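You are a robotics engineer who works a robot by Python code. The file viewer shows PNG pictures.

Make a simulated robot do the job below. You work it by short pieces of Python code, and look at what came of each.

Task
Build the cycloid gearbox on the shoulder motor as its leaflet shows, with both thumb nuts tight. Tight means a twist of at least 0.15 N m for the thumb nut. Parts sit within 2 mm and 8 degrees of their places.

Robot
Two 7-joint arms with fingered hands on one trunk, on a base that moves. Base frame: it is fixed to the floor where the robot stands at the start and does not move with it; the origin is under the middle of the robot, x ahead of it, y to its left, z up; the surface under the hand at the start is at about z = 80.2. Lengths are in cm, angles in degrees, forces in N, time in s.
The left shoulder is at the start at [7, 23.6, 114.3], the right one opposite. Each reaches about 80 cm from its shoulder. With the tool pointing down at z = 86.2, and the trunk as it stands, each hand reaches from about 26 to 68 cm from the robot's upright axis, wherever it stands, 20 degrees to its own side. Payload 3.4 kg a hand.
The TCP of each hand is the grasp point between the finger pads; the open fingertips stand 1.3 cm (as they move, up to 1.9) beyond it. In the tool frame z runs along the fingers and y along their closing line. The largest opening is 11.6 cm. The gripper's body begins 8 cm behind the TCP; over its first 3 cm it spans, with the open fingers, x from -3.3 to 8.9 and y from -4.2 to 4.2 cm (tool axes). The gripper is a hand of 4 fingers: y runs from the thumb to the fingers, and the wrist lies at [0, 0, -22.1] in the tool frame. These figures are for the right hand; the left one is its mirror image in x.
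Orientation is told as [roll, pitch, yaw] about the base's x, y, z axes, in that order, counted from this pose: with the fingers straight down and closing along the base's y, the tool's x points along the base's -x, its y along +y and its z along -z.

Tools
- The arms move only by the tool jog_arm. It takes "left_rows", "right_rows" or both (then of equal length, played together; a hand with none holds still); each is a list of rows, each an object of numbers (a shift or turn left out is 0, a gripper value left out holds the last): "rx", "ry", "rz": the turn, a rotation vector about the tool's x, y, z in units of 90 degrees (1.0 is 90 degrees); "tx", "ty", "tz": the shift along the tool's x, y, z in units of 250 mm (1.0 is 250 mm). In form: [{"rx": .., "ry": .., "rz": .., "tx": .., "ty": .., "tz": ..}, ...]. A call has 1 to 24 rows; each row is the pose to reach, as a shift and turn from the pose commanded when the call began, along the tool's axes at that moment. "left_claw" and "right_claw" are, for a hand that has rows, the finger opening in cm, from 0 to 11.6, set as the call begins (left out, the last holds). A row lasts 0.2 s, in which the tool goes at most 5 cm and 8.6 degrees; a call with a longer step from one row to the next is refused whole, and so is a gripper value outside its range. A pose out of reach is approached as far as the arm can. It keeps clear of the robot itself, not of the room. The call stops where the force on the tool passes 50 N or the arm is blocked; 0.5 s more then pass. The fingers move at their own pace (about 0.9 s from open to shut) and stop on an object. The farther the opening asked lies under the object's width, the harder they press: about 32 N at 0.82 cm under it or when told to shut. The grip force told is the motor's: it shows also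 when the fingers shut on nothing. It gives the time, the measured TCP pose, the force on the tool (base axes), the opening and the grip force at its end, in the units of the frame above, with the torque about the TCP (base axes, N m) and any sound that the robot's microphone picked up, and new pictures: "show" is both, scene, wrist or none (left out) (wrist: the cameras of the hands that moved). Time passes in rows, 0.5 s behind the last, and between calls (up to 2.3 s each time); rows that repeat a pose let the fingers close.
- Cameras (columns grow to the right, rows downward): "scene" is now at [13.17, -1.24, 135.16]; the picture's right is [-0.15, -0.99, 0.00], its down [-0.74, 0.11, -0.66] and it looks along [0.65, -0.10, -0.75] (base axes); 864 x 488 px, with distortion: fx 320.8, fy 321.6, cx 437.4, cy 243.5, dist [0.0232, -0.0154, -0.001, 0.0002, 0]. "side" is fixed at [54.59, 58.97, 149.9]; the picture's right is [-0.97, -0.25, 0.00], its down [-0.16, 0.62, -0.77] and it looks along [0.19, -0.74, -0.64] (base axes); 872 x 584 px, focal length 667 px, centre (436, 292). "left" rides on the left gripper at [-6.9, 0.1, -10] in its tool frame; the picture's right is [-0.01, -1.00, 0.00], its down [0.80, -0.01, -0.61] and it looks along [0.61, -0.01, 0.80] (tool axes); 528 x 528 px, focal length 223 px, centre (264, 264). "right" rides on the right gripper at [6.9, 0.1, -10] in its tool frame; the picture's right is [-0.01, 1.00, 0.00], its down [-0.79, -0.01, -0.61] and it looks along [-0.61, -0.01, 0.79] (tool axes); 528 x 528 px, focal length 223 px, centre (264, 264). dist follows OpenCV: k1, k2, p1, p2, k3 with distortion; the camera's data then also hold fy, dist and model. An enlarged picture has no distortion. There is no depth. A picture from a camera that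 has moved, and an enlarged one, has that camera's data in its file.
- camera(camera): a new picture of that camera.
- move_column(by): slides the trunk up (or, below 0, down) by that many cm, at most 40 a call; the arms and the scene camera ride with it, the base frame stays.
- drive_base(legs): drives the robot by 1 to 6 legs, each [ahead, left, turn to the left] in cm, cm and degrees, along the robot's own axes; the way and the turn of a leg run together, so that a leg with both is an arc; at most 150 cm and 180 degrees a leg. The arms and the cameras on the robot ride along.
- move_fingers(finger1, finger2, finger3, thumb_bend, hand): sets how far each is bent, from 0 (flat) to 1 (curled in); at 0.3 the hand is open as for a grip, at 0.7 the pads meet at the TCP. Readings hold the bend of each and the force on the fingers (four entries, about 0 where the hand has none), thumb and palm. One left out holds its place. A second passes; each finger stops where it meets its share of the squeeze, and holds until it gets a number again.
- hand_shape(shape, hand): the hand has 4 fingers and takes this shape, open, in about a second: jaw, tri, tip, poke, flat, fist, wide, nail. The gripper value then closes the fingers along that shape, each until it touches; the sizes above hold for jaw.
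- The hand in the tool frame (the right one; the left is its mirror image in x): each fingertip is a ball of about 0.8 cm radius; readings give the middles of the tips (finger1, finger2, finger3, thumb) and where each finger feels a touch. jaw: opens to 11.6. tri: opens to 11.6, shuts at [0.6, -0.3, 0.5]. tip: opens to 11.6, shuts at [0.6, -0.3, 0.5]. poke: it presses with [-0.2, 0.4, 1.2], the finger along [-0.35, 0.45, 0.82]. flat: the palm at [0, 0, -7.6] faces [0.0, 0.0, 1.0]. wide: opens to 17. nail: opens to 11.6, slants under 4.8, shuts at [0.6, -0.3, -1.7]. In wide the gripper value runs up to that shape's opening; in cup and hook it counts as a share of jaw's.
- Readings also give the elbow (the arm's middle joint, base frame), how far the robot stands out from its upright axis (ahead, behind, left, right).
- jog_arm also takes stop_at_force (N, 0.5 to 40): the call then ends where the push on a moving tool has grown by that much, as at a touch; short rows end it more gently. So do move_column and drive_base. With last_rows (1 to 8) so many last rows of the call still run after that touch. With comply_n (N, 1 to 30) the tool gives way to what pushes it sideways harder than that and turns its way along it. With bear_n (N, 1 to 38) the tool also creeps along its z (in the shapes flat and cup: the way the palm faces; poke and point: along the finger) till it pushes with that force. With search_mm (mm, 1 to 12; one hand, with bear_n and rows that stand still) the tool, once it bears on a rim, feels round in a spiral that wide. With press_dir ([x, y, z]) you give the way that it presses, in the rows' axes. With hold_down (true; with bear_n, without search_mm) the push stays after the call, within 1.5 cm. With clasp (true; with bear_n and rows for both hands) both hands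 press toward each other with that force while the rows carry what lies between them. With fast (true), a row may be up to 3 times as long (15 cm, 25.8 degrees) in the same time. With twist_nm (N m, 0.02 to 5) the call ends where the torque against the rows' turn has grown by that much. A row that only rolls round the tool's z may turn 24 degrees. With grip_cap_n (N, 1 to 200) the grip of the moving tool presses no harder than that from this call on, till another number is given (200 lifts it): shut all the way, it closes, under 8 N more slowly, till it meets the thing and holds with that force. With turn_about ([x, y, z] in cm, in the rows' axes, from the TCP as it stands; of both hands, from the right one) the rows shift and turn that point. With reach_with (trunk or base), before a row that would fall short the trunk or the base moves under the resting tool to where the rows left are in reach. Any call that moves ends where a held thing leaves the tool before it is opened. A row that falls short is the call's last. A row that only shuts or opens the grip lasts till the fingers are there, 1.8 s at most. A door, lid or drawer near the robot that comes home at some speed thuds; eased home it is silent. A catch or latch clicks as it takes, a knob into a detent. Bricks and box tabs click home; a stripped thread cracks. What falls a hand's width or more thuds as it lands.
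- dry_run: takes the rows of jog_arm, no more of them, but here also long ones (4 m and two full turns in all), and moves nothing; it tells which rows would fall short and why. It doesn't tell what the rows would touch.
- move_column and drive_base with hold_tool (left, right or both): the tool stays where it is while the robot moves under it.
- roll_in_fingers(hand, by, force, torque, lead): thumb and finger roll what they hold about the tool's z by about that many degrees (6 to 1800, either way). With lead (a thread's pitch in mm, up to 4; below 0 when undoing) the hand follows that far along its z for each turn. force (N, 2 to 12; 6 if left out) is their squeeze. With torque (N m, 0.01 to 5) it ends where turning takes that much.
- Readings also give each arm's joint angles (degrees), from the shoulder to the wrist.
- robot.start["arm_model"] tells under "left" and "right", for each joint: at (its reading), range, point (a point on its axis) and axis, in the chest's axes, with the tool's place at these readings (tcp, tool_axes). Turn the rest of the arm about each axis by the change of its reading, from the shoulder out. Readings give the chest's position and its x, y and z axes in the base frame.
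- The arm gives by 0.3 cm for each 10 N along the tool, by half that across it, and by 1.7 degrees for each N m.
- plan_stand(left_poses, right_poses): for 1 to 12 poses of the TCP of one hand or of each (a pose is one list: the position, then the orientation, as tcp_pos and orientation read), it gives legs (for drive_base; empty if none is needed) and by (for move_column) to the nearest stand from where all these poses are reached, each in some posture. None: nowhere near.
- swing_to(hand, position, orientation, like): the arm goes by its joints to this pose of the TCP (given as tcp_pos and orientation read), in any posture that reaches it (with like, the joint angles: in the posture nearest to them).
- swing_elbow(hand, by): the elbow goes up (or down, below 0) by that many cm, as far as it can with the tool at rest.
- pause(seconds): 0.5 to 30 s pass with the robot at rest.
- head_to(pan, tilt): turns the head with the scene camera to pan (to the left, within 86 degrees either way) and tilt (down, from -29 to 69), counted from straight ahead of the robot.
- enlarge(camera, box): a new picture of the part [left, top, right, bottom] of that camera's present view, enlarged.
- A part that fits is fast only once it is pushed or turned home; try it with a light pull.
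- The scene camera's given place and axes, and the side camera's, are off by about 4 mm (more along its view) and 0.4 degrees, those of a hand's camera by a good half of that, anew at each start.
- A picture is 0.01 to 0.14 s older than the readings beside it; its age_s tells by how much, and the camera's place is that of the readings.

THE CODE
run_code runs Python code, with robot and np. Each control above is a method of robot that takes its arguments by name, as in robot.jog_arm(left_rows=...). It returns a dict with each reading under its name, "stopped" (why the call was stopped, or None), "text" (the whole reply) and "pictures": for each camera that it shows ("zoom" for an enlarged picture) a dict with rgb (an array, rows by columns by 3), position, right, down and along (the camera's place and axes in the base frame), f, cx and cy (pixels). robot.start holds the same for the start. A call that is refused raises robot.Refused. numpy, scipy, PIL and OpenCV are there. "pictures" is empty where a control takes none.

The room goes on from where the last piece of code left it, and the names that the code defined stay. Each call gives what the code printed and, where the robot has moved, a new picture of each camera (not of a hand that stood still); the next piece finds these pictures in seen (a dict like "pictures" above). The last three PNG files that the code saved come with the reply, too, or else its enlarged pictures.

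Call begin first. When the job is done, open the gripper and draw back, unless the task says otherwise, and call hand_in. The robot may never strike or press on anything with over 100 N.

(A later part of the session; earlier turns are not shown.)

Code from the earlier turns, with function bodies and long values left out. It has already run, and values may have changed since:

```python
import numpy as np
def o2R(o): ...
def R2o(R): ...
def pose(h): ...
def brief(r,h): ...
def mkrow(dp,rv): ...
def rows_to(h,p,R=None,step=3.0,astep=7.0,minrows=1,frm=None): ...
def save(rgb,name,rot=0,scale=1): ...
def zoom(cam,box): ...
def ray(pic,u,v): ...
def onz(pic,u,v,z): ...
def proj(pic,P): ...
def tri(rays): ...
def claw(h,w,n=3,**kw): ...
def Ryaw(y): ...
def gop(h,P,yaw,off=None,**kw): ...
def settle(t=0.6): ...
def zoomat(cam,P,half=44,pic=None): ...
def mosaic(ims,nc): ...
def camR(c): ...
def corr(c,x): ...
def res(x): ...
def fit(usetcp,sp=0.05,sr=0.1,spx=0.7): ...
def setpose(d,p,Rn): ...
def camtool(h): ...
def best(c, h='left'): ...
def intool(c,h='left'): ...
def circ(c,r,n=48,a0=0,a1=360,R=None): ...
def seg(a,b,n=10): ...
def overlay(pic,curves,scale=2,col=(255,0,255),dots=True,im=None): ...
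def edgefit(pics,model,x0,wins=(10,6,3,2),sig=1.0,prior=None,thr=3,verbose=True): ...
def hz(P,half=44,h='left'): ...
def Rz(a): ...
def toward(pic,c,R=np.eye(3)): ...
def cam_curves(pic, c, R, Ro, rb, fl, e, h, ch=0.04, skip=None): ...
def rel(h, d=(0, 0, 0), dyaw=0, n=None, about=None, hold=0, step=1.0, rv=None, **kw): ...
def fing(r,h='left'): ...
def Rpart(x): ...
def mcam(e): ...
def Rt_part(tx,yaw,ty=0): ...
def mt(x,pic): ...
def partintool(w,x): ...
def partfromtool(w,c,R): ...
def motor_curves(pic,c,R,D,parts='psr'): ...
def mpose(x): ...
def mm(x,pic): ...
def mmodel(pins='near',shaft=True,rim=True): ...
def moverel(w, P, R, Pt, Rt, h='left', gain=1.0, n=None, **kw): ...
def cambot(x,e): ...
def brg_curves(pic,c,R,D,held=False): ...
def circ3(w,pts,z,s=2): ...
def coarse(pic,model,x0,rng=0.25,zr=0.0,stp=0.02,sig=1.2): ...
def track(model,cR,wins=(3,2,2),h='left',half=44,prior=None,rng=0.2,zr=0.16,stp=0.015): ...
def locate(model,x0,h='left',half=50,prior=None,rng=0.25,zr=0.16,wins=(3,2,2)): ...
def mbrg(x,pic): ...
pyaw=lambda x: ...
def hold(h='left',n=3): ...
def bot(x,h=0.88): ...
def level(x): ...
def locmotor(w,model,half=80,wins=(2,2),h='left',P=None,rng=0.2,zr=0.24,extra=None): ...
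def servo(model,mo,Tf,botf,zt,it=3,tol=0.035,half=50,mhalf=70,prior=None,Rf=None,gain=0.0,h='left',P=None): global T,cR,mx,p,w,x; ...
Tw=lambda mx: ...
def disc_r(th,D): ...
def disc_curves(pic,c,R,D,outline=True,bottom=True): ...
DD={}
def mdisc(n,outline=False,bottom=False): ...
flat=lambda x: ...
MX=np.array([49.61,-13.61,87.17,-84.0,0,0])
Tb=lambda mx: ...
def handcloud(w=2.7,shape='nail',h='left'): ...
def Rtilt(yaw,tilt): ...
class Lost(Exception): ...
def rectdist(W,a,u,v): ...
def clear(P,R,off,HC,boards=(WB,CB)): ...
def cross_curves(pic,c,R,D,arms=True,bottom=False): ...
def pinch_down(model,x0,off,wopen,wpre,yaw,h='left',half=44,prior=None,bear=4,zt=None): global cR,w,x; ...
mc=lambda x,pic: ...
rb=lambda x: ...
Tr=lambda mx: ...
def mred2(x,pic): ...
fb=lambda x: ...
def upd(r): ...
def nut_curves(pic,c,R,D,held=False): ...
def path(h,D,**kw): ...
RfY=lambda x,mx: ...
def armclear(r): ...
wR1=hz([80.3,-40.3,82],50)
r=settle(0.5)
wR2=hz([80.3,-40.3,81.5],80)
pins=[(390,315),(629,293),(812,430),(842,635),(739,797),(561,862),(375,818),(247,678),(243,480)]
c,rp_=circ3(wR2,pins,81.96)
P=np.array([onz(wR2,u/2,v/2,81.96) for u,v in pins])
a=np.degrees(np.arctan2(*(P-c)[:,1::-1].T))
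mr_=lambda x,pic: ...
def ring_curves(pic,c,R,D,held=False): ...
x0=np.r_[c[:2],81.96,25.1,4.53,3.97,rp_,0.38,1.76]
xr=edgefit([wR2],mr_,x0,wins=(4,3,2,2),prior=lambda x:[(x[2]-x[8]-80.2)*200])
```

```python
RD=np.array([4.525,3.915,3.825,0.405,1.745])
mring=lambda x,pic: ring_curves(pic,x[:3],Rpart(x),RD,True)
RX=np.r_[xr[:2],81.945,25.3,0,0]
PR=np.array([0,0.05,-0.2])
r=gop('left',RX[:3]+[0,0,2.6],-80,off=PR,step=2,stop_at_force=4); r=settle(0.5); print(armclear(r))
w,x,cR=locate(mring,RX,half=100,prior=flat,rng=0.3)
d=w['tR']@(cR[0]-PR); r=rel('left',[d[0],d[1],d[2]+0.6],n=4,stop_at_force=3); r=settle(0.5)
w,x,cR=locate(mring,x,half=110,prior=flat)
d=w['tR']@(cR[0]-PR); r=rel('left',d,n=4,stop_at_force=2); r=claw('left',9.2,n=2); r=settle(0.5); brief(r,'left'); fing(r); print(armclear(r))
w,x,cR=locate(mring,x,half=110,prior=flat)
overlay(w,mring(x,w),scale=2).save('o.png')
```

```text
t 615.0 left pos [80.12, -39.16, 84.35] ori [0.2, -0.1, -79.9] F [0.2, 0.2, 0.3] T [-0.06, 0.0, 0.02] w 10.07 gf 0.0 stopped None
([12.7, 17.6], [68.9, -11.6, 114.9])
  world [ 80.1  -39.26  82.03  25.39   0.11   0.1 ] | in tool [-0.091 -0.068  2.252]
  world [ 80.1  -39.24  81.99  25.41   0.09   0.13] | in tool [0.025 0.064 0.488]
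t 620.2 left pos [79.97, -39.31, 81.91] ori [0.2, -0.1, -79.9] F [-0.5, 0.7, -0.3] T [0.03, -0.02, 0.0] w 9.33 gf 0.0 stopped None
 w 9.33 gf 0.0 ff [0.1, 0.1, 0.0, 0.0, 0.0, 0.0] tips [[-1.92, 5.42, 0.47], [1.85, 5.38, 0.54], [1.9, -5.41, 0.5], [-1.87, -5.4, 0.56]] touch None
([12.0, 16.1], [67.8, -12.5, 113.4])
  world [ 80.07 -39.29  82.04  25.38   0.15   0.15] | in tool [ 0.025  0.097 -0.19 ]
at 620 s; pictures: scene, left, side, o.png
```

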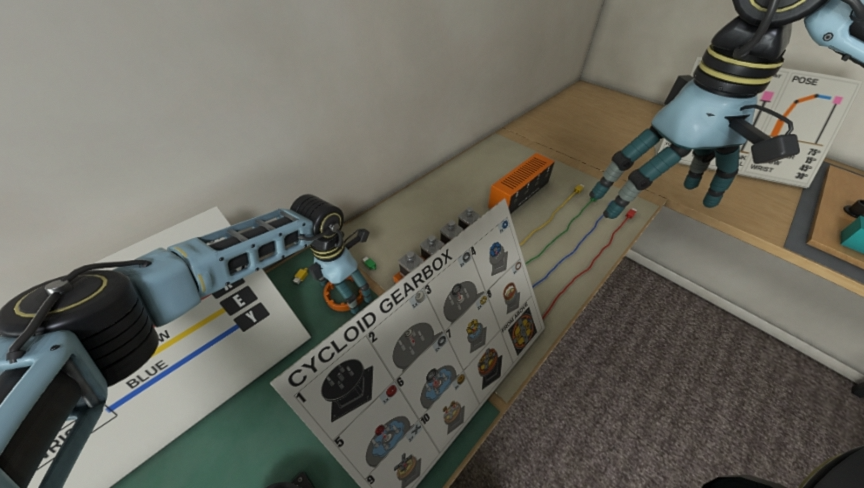

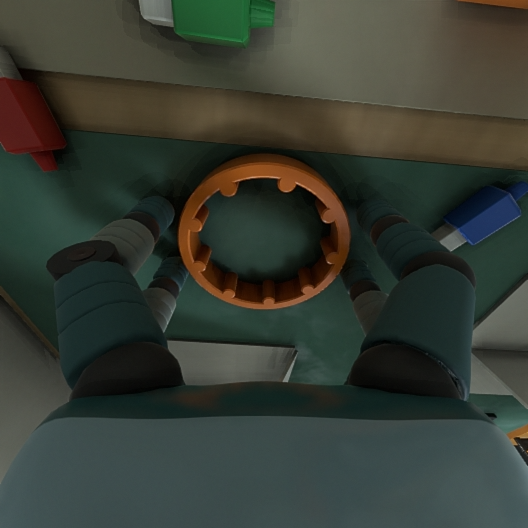

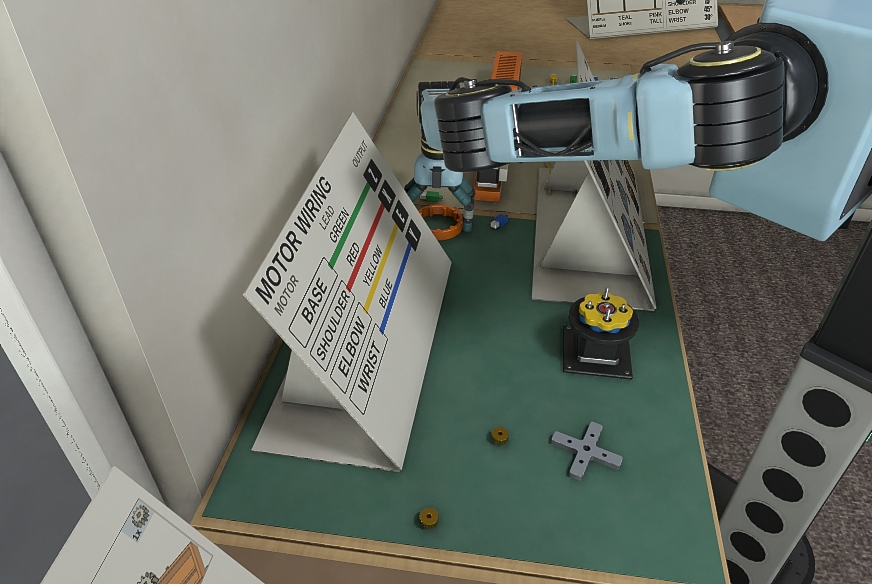

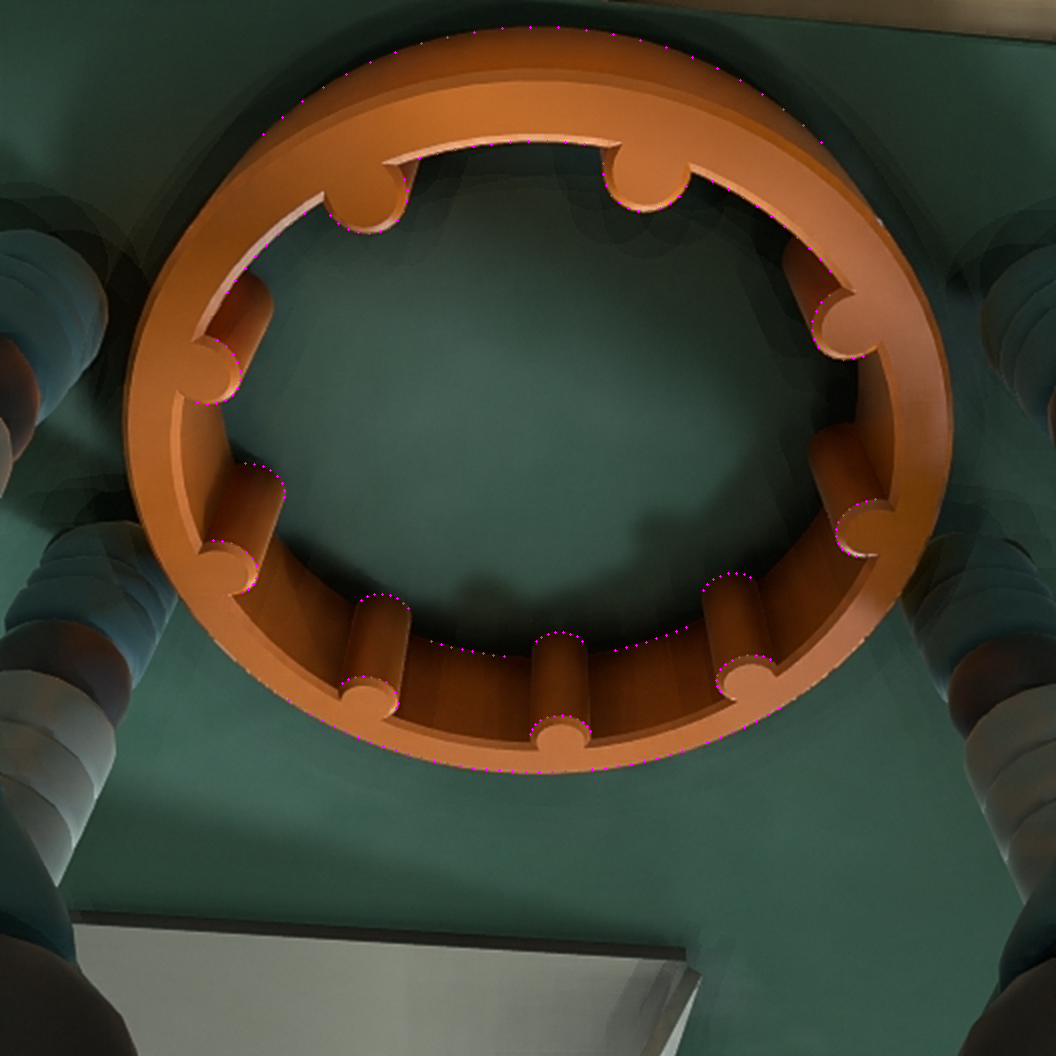

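```python
RD=np.array([4.555,3.94,3.85,0.408,1.756])
r=claw('left',0,n=8,grip_cap_n=7); brief(r,'left'); fing(r)
w,x,cR=track(mring,cR,half=110)
r=rel('left',[0,0,1.0],n=3); brief(r,'left'); fing(r)
w,x,cR=track(mring,cR,half=110)
r=settle(2.0); fing(r)
w,x,cR=track(mring,cR,half=110)
overlay(w,mring(x,w),scale=1).save('o.png')
```

```text
t 622.7 left pos [79.97, -39.31, 81.9] ori [0.2, -0.1, -79.9] F [0.1, 0.1, -0.7] T [-0.01, 0.02, 0.02] w 7.65 gf 7.0 stopped None
 w 7.65 gf 7.0 ff [5.6, 5.9, 5.3, 0.0, 6.2, 0.1] tips [[-1.9, 4.72, 0.43], [1.91, 4.74, 0.52], [1.93, -4.58, 0.56], [-1.95, -4.63, 0.46]] touch [[-1.61, 4.24, 0.5], [1.7, 4.2, 0.5], [1.58, -4.11, 0.54], [-1.65, -3.97, 0.45]]
  world [ 80.09 -39.24  82.01  25.8   -0.13  -0.04] | in tool [ 0.072  0.123 -0.164] tilt x,y [0.1 0.1]
t 623.8 left pos [79.98, -39.32, 82.81] ori [0.2, -0.1, -79.9] F [-0.8, 0.0, 0.3] T [0.02, -0.02, 0.02] w 7.65 gf 6.8 stopped None
 w 7.65 gf 6.8 ff [5.6, 5.9, 5.3, 0.0, 6.2, 0.0] tips [[-1.9, 4.72, 0.43], [1.91, 4.74, 0.52], [1.93, -4.58, 0.56], [-1.95, -4.63, 0.46]] touch [[-1.53, 4.14, 0.55], [1.7, 4.2, 0.48], [1.62, -4.08, 0.41], [-1.68, -3.96, 0.42]]
  world [ 80.13 -39.23  82.92  25.83  -0.16  -0.05] | in tool [ 0.069  0.124 -0.166] tilt x,y [0.1 0.2]
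 w 7.65 gf 7.1 ff [5.5, 5.9, 5.3, 0.0, 6.3, 0.0] tips [[-1.9, 4.72, 0.43], [1.91, 4.74, 0.52], [1.93, -4.58, 0.56], [-1.95, -4.63, 0.46]] touch [[-1.63, 4.15, 0.44], [1.69, 4.15, 0.44], [1.61, -4.16, 0.52], [-1.76, -4.05, 0.43]]
  world [ 80.14 -39.24  82.92  25.84  -0.16  -0.03] | in tool [ 0.071  0.124 -0.165] tilt x,y [0.1 0.2]
at 626 s; pictures: scene, left, side, o.png
```

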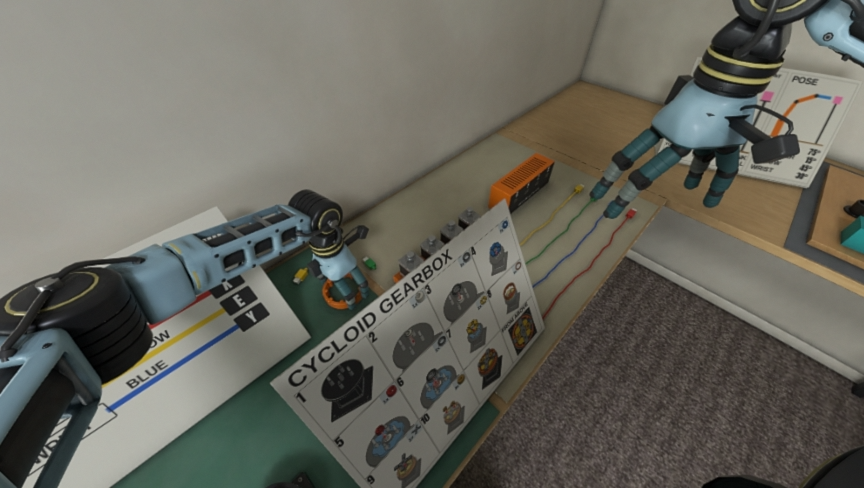

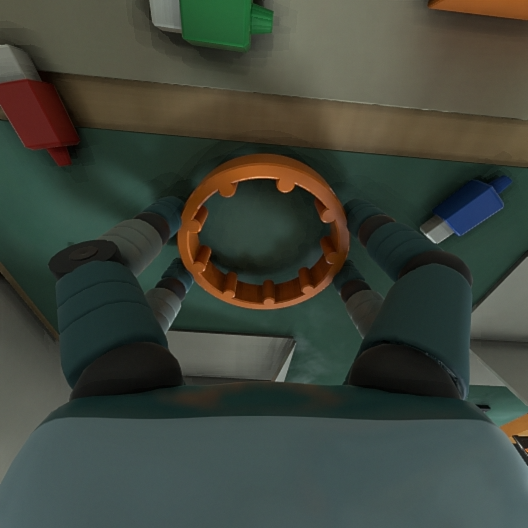

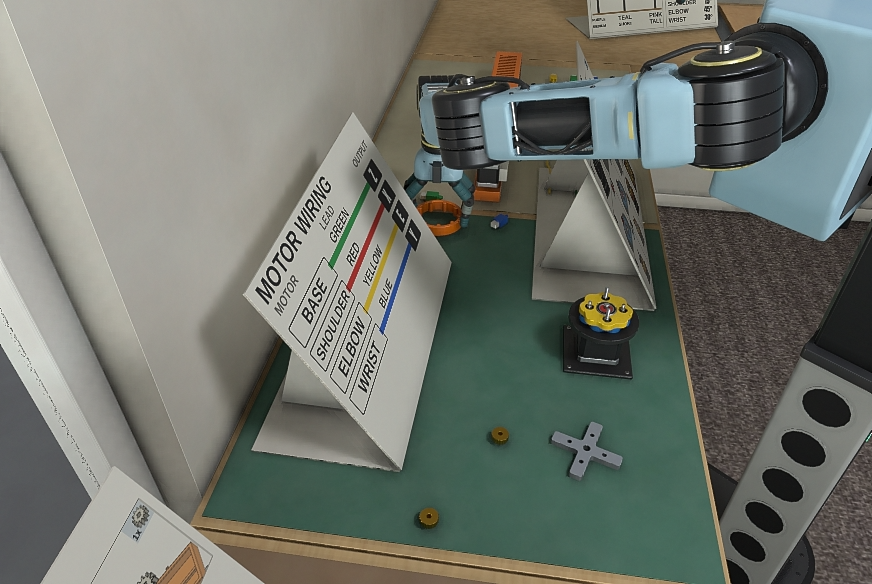

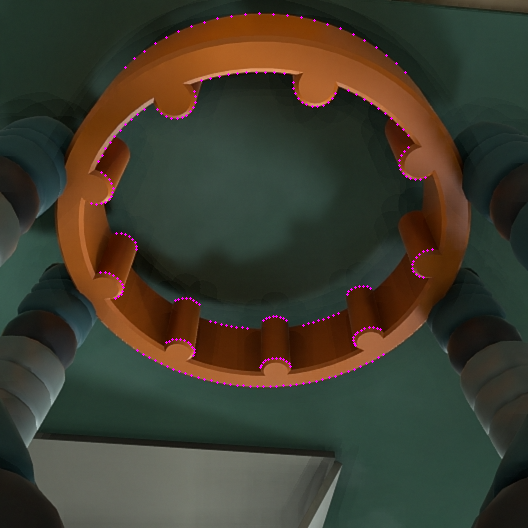

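```python
r=gop('left',[79,-40.3,100],-80,off=[0,0,0],step=2.0)
r=gop('left',[76,-39,112],-60,off=[0,0,0],step=2.5,astep=5)
r=gop('left',[66.9,-26.9,113.8],-30,off=[0,0,0],step=2.5,astep=5); fing(r)
w,x,cR=track(mring,cR,half=110)
r=upd(robot.drive_base(legs=[[0,0,30.9],[-10,0,0],[0,10,0]]))
print(r['stopped'],r['robot x, y, heading'],r['left_tcp_pos'],r['left_orientation'],r['left_joint angles'],r['right_tcp_pos'],r['chest position']); fing(r)
w,x,cR=track(mring,cR,half=110)
```

```text
t 628.1 left pos [79.08, -40.45, 100.1] ori [0.1, 0.2, -79.8] F [0.0, 0.2, -0.6] T [0.02, 0.0, 0.03] w 7.64 gf 7.3 stopped None
t 629.6 left pos [76.03, -38.69, 112.01] ori [-0.1, 0.1, -60.1] F [0.3, -0.6, 0.4] T [0.0, 0.02, 0.0] w 7.64 gf 7.1 stopped None
t 631.6 left pos [67.16, -27.0, 113.7] ori [-0.3, 0.1, -30.3] F [0.2, -0.8, -0.4] T [0.01, 0.0, 0.02] w 7.59 gf 7.1 stopped None
 w 7.59 gf 7.1 ff [5.9, 5.9, 5.4, 0.1, 6.2, 0.0] tips [[-1.9, 4.72, 0.43], [1.91, 4.74, 0.52], [1.93, -4.58, 0.56], [-1.87, -4.46, 0.48]] touch [[-1.59, 4.17, 0.45], [1.7, 4.22, 0.48], [1.54, -4.07, 0.51], [-1.65, -3.93, 0.52]]
  world [ 67.25 -26.79 113.83  75.64  -0.33   0.31] | in tool [ 0.059  0.131 -0.172] tilt x,y [0.1 0.1]
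None [14.96, -11.71, 0.7] [53.36, 5.85, 113.61] [-0.4, 0.2, 1.6] [103.8, 52.3, -78.4, 117.1, -71.5, 105.4, -20.6] [56.2, -44.64, 115.63] [14.96, -12.05, 121.77]
 w 7.69 gf 7.3 ff [6.1, 6.5, 5.8, 0.0, 7.3, 0.0] tips [[-1.9, 4.72, 0.43], [1.91, 4.74, 0.52], [1.93, -4.58, 0.56], [-1.77, -4.68, 0.5]] touch [[-1.53, 4.14, 0.52], [1.64, 4.18, 0.53], [1.58, -4.08, 0.51], [-1.69, -4.02, 0.44]]
  world [ 53.35   5.96 113.84 107.45  -0.85   0.21] | in tool [ 0.058  0.133 -0.151] tilt x,y [-0.   0.5]
at 636 s; pictures: scene, right, left, side, 1034_zoom.png, 1037_zoom.png
```

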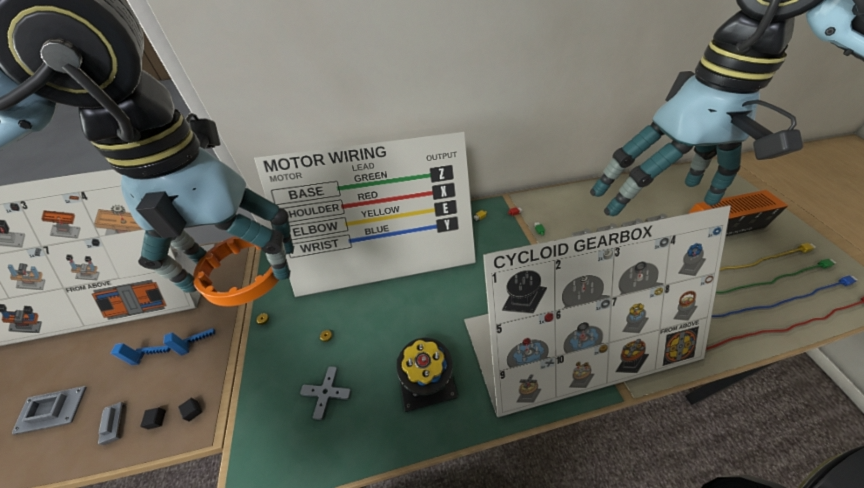

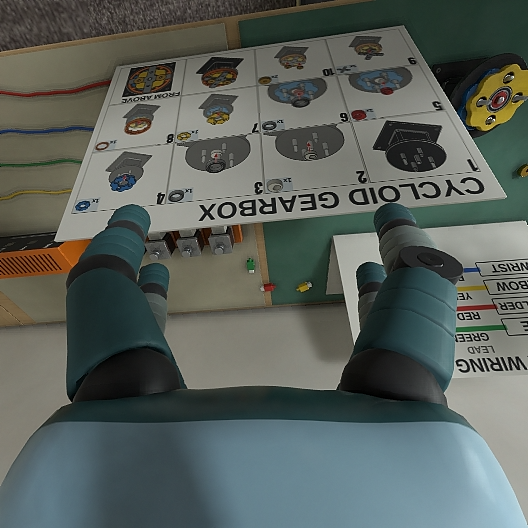

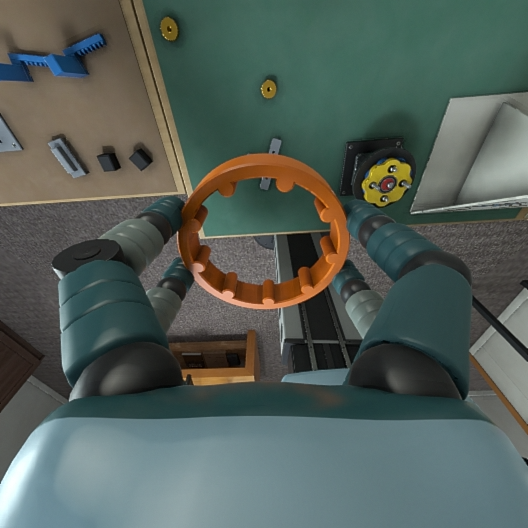

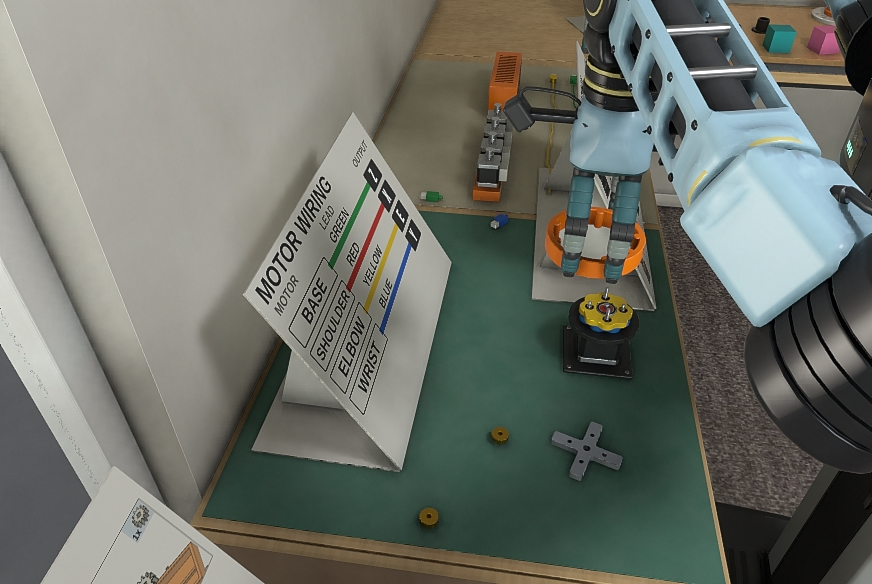

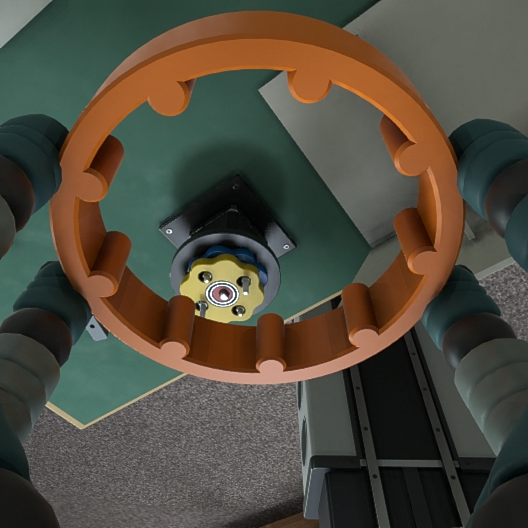

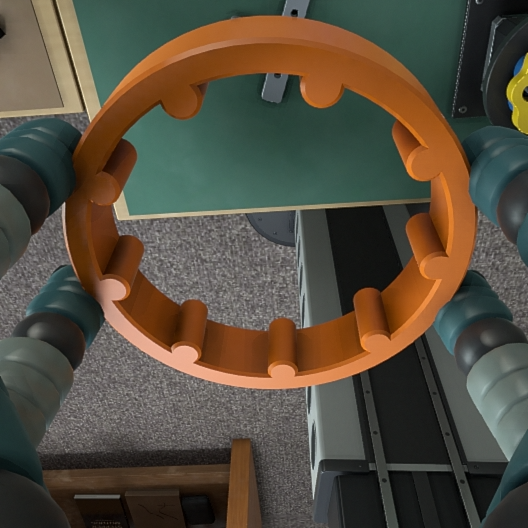

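```python
offR=cR[0].copy()
HC=handcloud(9.5,'tip')
for yw in (10,50): print(yw,[[c[0] for c in clear(MX[:3]+[0,0,z],Ryaw(yw),offR,HC)] for z in (1.76,8,14)])
r=gop('left',[53,-3,102],25,off=offR,step=2.5,astep=5)
r=gop('left',[50,-12.5,96],50.15,off=offR,step=2.5,astep=5)
r=gop('left',[MX[0],MX[1],92.0],50.15,off=offR,step=1.5,astep=5,stop_at_force=3); r=settle(0.5); fing(r)
w,x,cR=track(mring,cR,half=110)
mo=mmodel('all',shaft=True,rim=False)
p,mx=locmotor(w,mo,half=100)
overlay(p,mo(mx,p)+mring(x,p),scale=2).save('o.png')
```

```text
10 [[np.float64(21.45), np.float64(3.18)], [np.float64(24.55), np.float64(3.51)], [np.float64(27.54), np.float64(3.67)]]
50 [[np.float64(19.3), np.float64(5.82)], [np.float64(22.27), np.float64(4.25)], [np.float64(25.26), np.float64(3.92)]]
t 637.9 left pos [53.06, -3.13, 101.93] ori [0.2, -0.1, 24.9] F [-1.1, -1.2, -0.7] T [0.01, -0.02, 0.03] w 7.69 gf 6.6 stopped None
t 639.7 left pos [50.08, -12.46, 95.94] ori [0.1, 0.1, 50.3] F [-0.3, -0.1, 0.1] T [0.04, 0.0, 0.02] w 7.66 gf 7.2 stopped None
t 641.9 left pos [49.86, -13.71, 91.85] ori [-0.2, -0.1, 50.3] F [-0.3, 0.2, -0.6] T [0.0, -0.01, -0.02] w 7.66 gf 7.0 stopped None
 w 7.66 gf 7.4 ff [6.1, 6.4, 5.8, 0.1, 7.1, 0.1] tips [[-1.9, 4.72, 0.43], [1.91, 4.74, 0.52], [1.93, -4.58, 0.56], [-1.77, -4.68, 0.5]] touch [[-1.56, 4.25, 0.47], [1.71, 4.2, 0.46], [1.61, -4.14, 0.48], [-1.7, -4.0, 0.49]]
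  world [ 49.69 -13.64  91.96 156.22  -0.57  -0.64] | in tool [ 0.055  0.126 -0.142] tilt x,y [-0.1  0.6]
  motor [ 49.626 -13.563  87.343 -83.913]
at 642 s; pictures: scene, left, side, o.png
```

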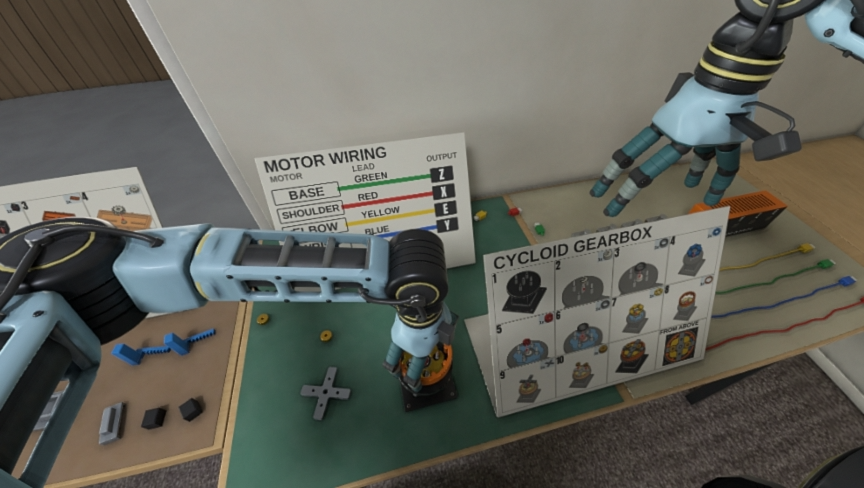

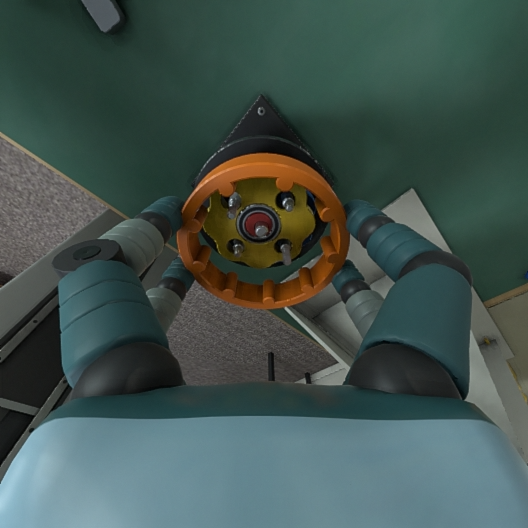

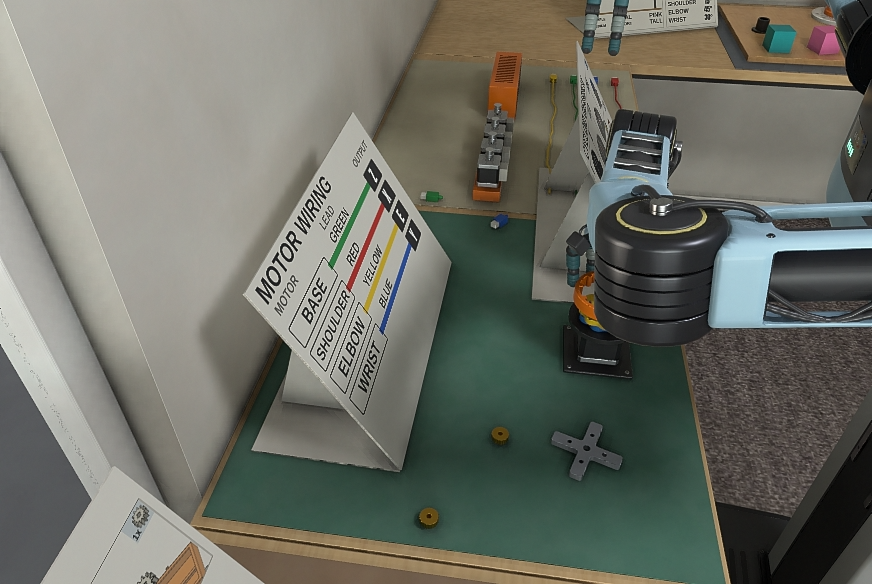

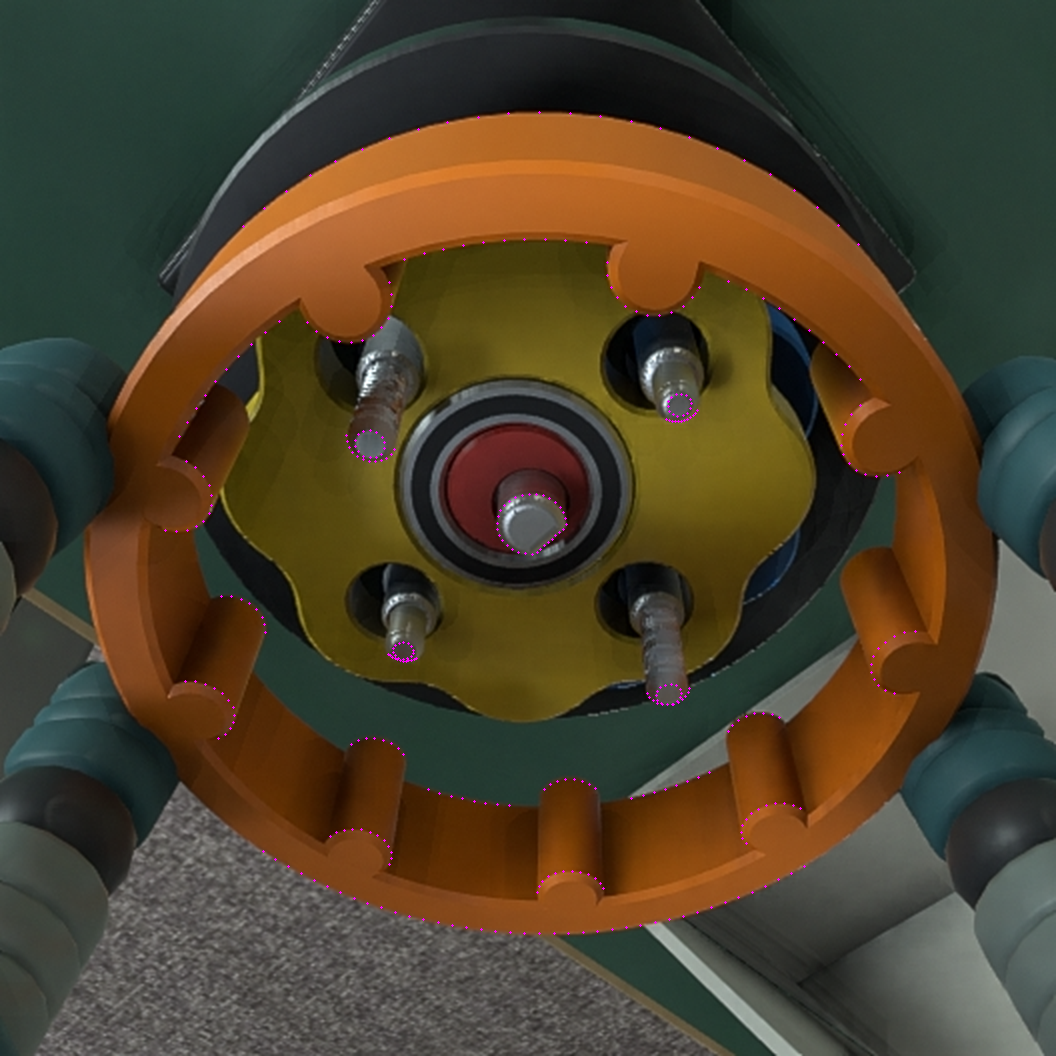

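```python
def ringgap(dx,dy,da,name,dyaw=0):
    th=np.arange(0,360,0.5); rr=disc_r(th,DD[name]); e=0.2 if name=='blue' else -0.2
    P=np.c_[e+rr*np.cos(np.radians(th+dyaw)),rr*np.sin(np.radians(th+dyaw))]
    a=np.radians(40*np.arange(9)+da); C=np.c_[dx+RD[2]*np.cos(a),dy+RD[2]*np.sin(a)]
    return (np.linalg.norm(P[None]-C[:,None],axis=-1).min(1)-RD[3])
print(ringgap(0,0,0,'blue').round(3),ringgap(0,0,0,'yellow').round(3))
for da in (-2,-1,1,2): print(da,ringgap(0,0,da,'blue').min().round(3),ringgap(0,0,da,'yellow').min().round(3))
botR=lambda x: bot(x,RD[4]); TM=lambda mx: mx[:3].copy()
RfR=lambda x,mx:(Rpart(x),Rz(mx[3]+240))
e=servo(mring,mo,TM,botR,2.05,it=1,tol=0.03,half=110,mhalf=70,Rf=RfR,gain=1.0)
e=servo(mring,mo,TM,botR,2.0,it=2,tol=0.035,half=110,mhalf=70,Rf=RfR,gain=0.0)
p2=setpose(hz(MX[:3]+[0,0,2],110),w['position'],camR(w))
overlay(p2,mo(mx,p2)+mring(x,p2),scale=2).save('o.png')
```

```text
[0.051 0.045 0.049 0.048 0.05  0.05  0.048 0.049 0.045] [0.051 0.048 0.049 0.047 0.047 0.047 0.047 0.049 0.048]
-2 -0.013 -0.013
-1 0.017 0.017
1 0.017 0.017
2 -0.013 -0.013
  world [ 49.69 -13.64  91.96 156.23  -0.58  -0.64] | in tool [ 0.056  0.126 -0.142] tilt x,y [-0.1  0.6]
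  motor [ 49.614 -13.573  87.322 -83.944]
 bottom - target [ 0.1   -0.085  2.884]
t 643.2 left pos [49.87, -13.67, 91.06] ori [0.7, -0.1, 50.3] F [0.1, 0.1, -0.6] T [0.01, -0.01, 0.01] w 7.66 gf 6.9 stopped None
  world [ 49.68 -13.61  91.17 156.15   0.15   0.02] | in tool [ 0.056  0.127 -0.141] tilt x,y [-0.1  0.5]
  motor [ 49.652 -13.649  87.261 -83.98 ]
 bottom - target [0.025 0.039 2.152]
  world [ 49.68 -13.61  91.17 156.16   0.15   0.01] | in tool [ 0.056  0.127 -0.141] tilt x,y [-0.1  0.5]
  motor [ 49.651 -13.65   87.259 -83.989]
 bottom - target [0.026 0.04  2.154]
t 644.6 left pos [49.79, -13.74, 90.72] ori [0.7, -0.2, 50.3] F [-0.6, -0.2, 0.7] T [-0.01, -0.01, 0.0] w 7.66 gf 6.9 stopped None
  world [ 49.68 -13.74  90.89 156.22   0.12  -0.05] | in tool [ 0.056  0.128 -0.143] tilt x,y [-0.   0.6]
  motor [ 49.638 -13.634  87.186 -83.902]
 bottom - target [ 0.047 -0.1    1.944]
t 645.8 left pos [49.81, -13.73, 90.76] ori [0.6, -0.2, 50.3] F [-0.3, -0.3, -0.5] T [-0.02, 0.0, 0.01] w 7.66 gf 6.9 stopped None
  world [ 49.79 -13.71  90.99 156.18   0.11  -0.04] | in tool [ 0.056  0.127 -0.143] tilt x,y [-0.   0.5]
  motor [ 49.71  -13.642  87.217 -83.932]
 bottom - target [ 0.082 -0.07   2.014]
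at 646 s; pictures: scene, left, side, o.png
```

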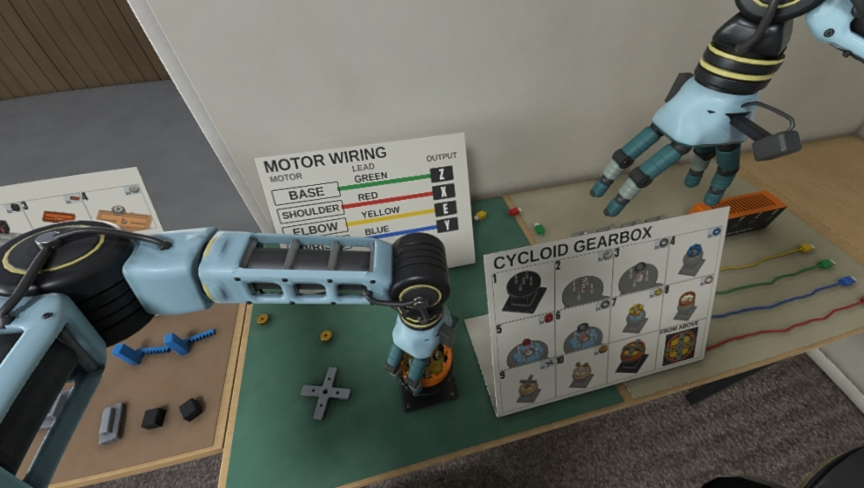

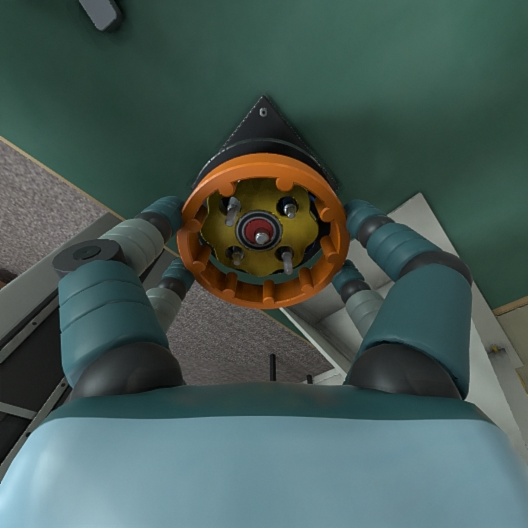

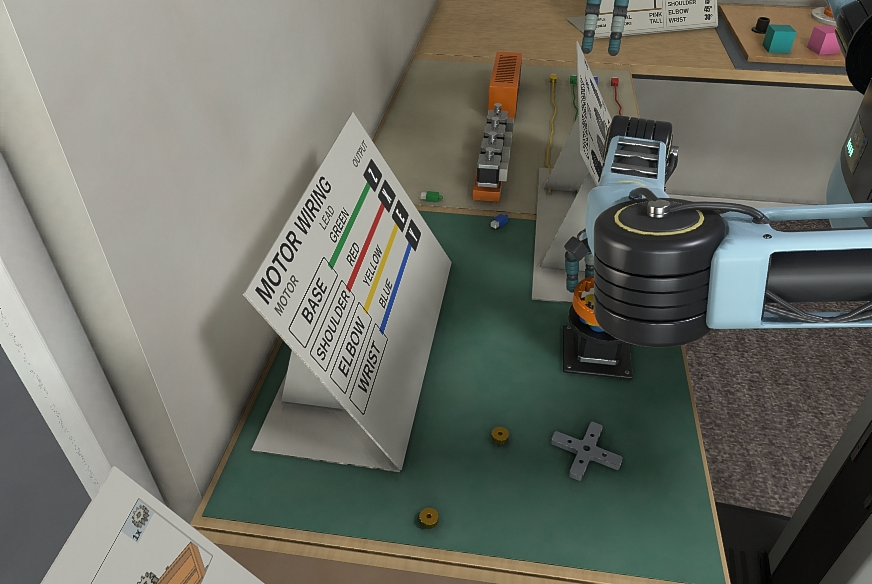

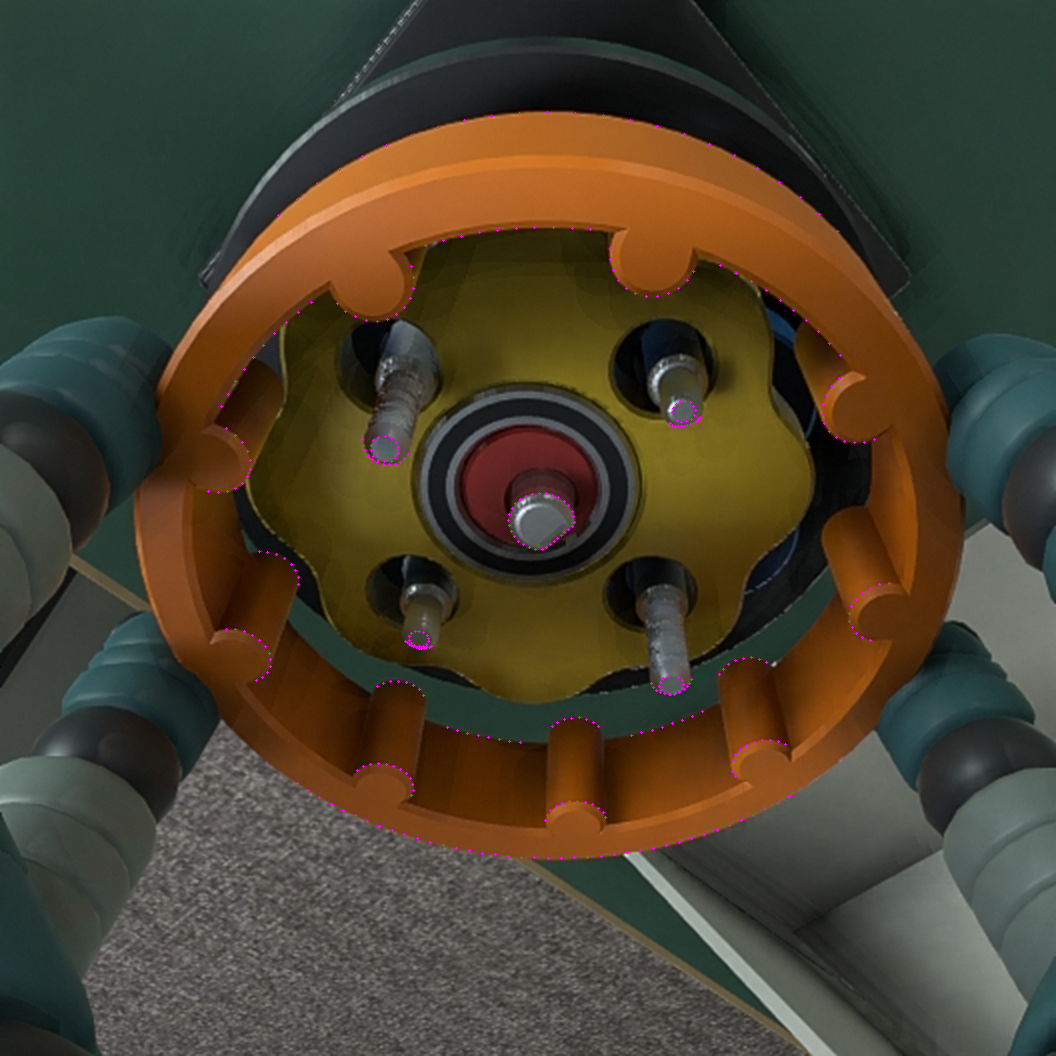

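```python
for k in range(3):
    r=rel('left',[-0.7*e[0],-0.7*e[1],0],n=1); r=settle(0.5)
    e=servo(mring,mo,TM,botR,2.0,it=0,half=110,mhalf=70)
    if np.hypot(*e[:2])<0.05: break
r=rel('left',[-0.5*e[0],-0.5*e[1],-0.75],n=8,stop_at_force=2.5); brief(r,'left'); r=settle(0.5)
e=servo(mring,mo,TM,botR,2.0,it=0,half=110,mhalf=70)
p2=setpose(hz(MX[:3]+[0,0,2],110),w['position'],camR(w))
overlay(p2,mo(mx,p2)+mring(x,p2),scale=2).save('o.png')
```

```text
world [ 49.62 -13.58  91.05 156.58   0.03   0.23] | in tool [ 0.028  0.124 -0.13 ] tilt x,y [-0.3  0.4]
  motor [ 49.591 -13.655  87.25  -83.895]
 bottom - target [0.024 0.081 2.043]
  world [ 49.62 -13.69  91.1  156.53   0.03   0.25] | in tool [ 0.028  0.123 -0.129] tilt x,y [-0.3  0.4]
  motor [ 49.677 -13.701  87.252 -83.93 ]
 bottom - target [-0.069  0.014  2.09 ]
  world [ 49.68 -13.58  90.97 156.55   0.03   0.24] | in tool [ 0.028  0.124 -0.129] tilt x,y [-0.3  0.4]
  motor [ 49.636 -13.594  87.189 -83.929]
 bottom - target [0.041 0.014 2.022]
t 651.4 left pos [49.73, -13.61, 90.14] ori [0.6, -0.2, 50.3] F [-0.7, -0.4, -0.5] T [0.01, -0.02, -0.02] w 7.76 gf 7.2 stopped None
  world [ 49.68 -13.59  90.34 156.53  -0.04   0.27] | in tool [ 0.03   0.123 -0.128] tilt x,y [-0.3  0.4]
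  motor [ 49.692 -13.598  87.244 -83.961]
 bottom - target [-0.02   0.005  1.337]
at 652 s; pictures: scene, left, side, o.png
```

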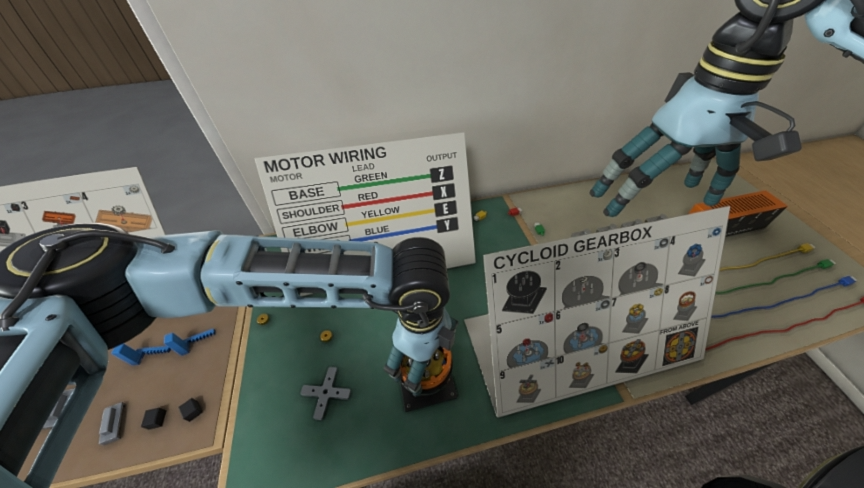

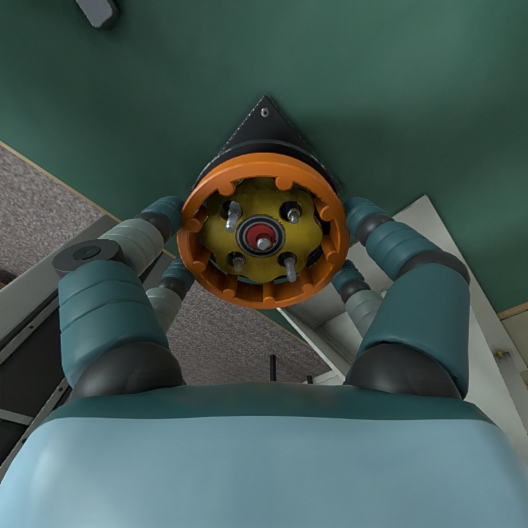

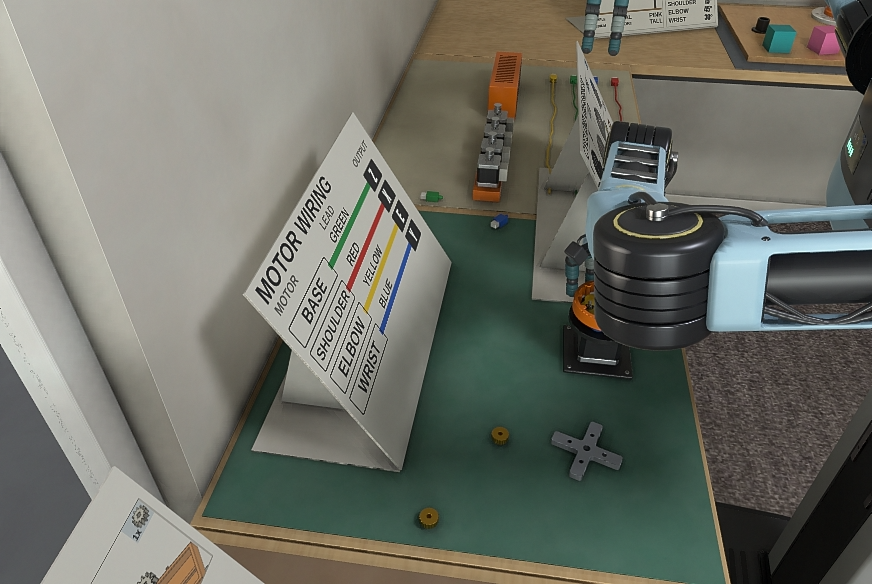

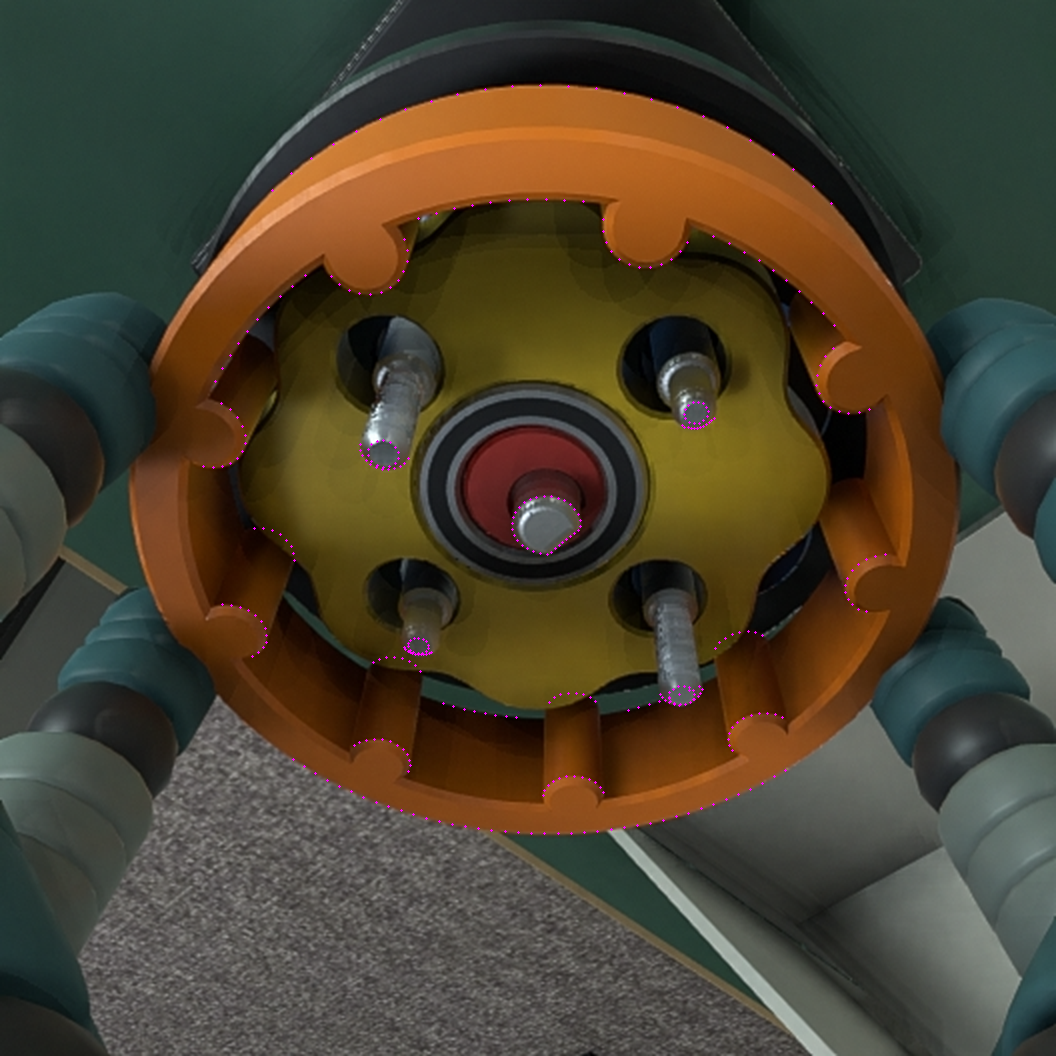

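```python
def ring_curves(pic,c,R,D,held=False,low=True):
    Ro,Ri,Rp,rp,h=D; c=np.array(c); up=R[:,2]; az=toward(pic,c,R); ch=0.05; cv=[]
    az0=pic.setdefault('azr',az)
    t=c-up*ch; b=c-up*(h-ch)
    cv.append(circ(t,Ro,40,az+(135 if held else 100),az+(225 if held else 260),R))
    cv.append(circ(b,Ro,24,az-40,az+40,R))
    for k in range(9):
        a=40*k; pc=R@(Rz(a)@[Rp,0,0]); d=abs((a-az0+180)%360-180); ap=toward(pic,c+pc,R)
        cv.append(circ(t+pc,rp,12,a+180-80,a+180+80,R))
        if d>95 and low:
            mid=a+180+np.clip(((ap-(a+180)+180)%360-180),-25,25)
            cv.append(circ(b+pc,rp,8,mid-55,mid+55,R))
        dm=abs((a+20-az0+180)%360-180)
        if dm<55: cv.append(circ(t,Ri,10,a+9,a+31,R))
        if dm>130 and low: cv.append(circ(b,Ri,8,a+12,a+28,R))
    return cv
mring2=lambda x,pic: ring_curves(pic,x[:3],Rpart(x),RD,True,False)
r=rel('left',[0,0,-0.8],dyaw=-0.4,n=8,stop_at_force=2.5); brief(r,'left'); r=settle(0.5)
e=servo(mring2,mo,TM,botR,2.0,it=0,half=110,mhalf=70)
if e[2]<0.7:
    r=rel('left',[0,0,-e[2]-0.05],n=6,stop_at_force=2.5); brief(r,'left'); r=settle(0.5)
    e=servo(mring2,mo,TM,botR,2.0,it=0,half=110,mhalf=70)
p2=setpose(hz(MX[:3]+[0,0,2],110),w['position'],camR(w))
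overlay(p2,mo(mx,p2)+mring2(x,p2),scale=2).save('o.png')
```

```text
t 653.7 left pos [49.66, -13.66, 89.35] ori [0.8, -0.2, 49.7] F [-0.5, -0.6, -0.7] T [-0.01, 0.01, 0.04] w 6.91 gf 7.4 stopped None
  world [ 49.54 -13.59  89.42 158.61   0.61   0.  ] | in tool [ 0.036  0.142 -0.049] tilt x,y [0.3 0.3]
  motor [ 49.6   -13.565  87.17  -83.956]
 bottom - target [-0.059 -0.01   0.495]
t 656.0 left pos [49.63, -13.7, 89.05] ori [0.8, -0.2, 49.7] F [-0.6, -0.3, -0.6] T [0.0, 0.02, -0.03] w 6.79 gf 7.1 stopped stopped in row 6 (left hand): the force on the tool changed by as much as was asked; the commanded pose now lies on the row's line, as far along as the tool got
  world [ 49.48 -13.62  88.98 159.39  -0.22   0.51] | in tool [0.056 0.135 0.034] tilt x,y [-0.7  0.5]
  motor [ 49.566 -13.582  87.218 -83.944]
 bottom - target [-0.105 -0.04   0.01 ]
at 657 s; pictures: scene, left, side, o.png
```

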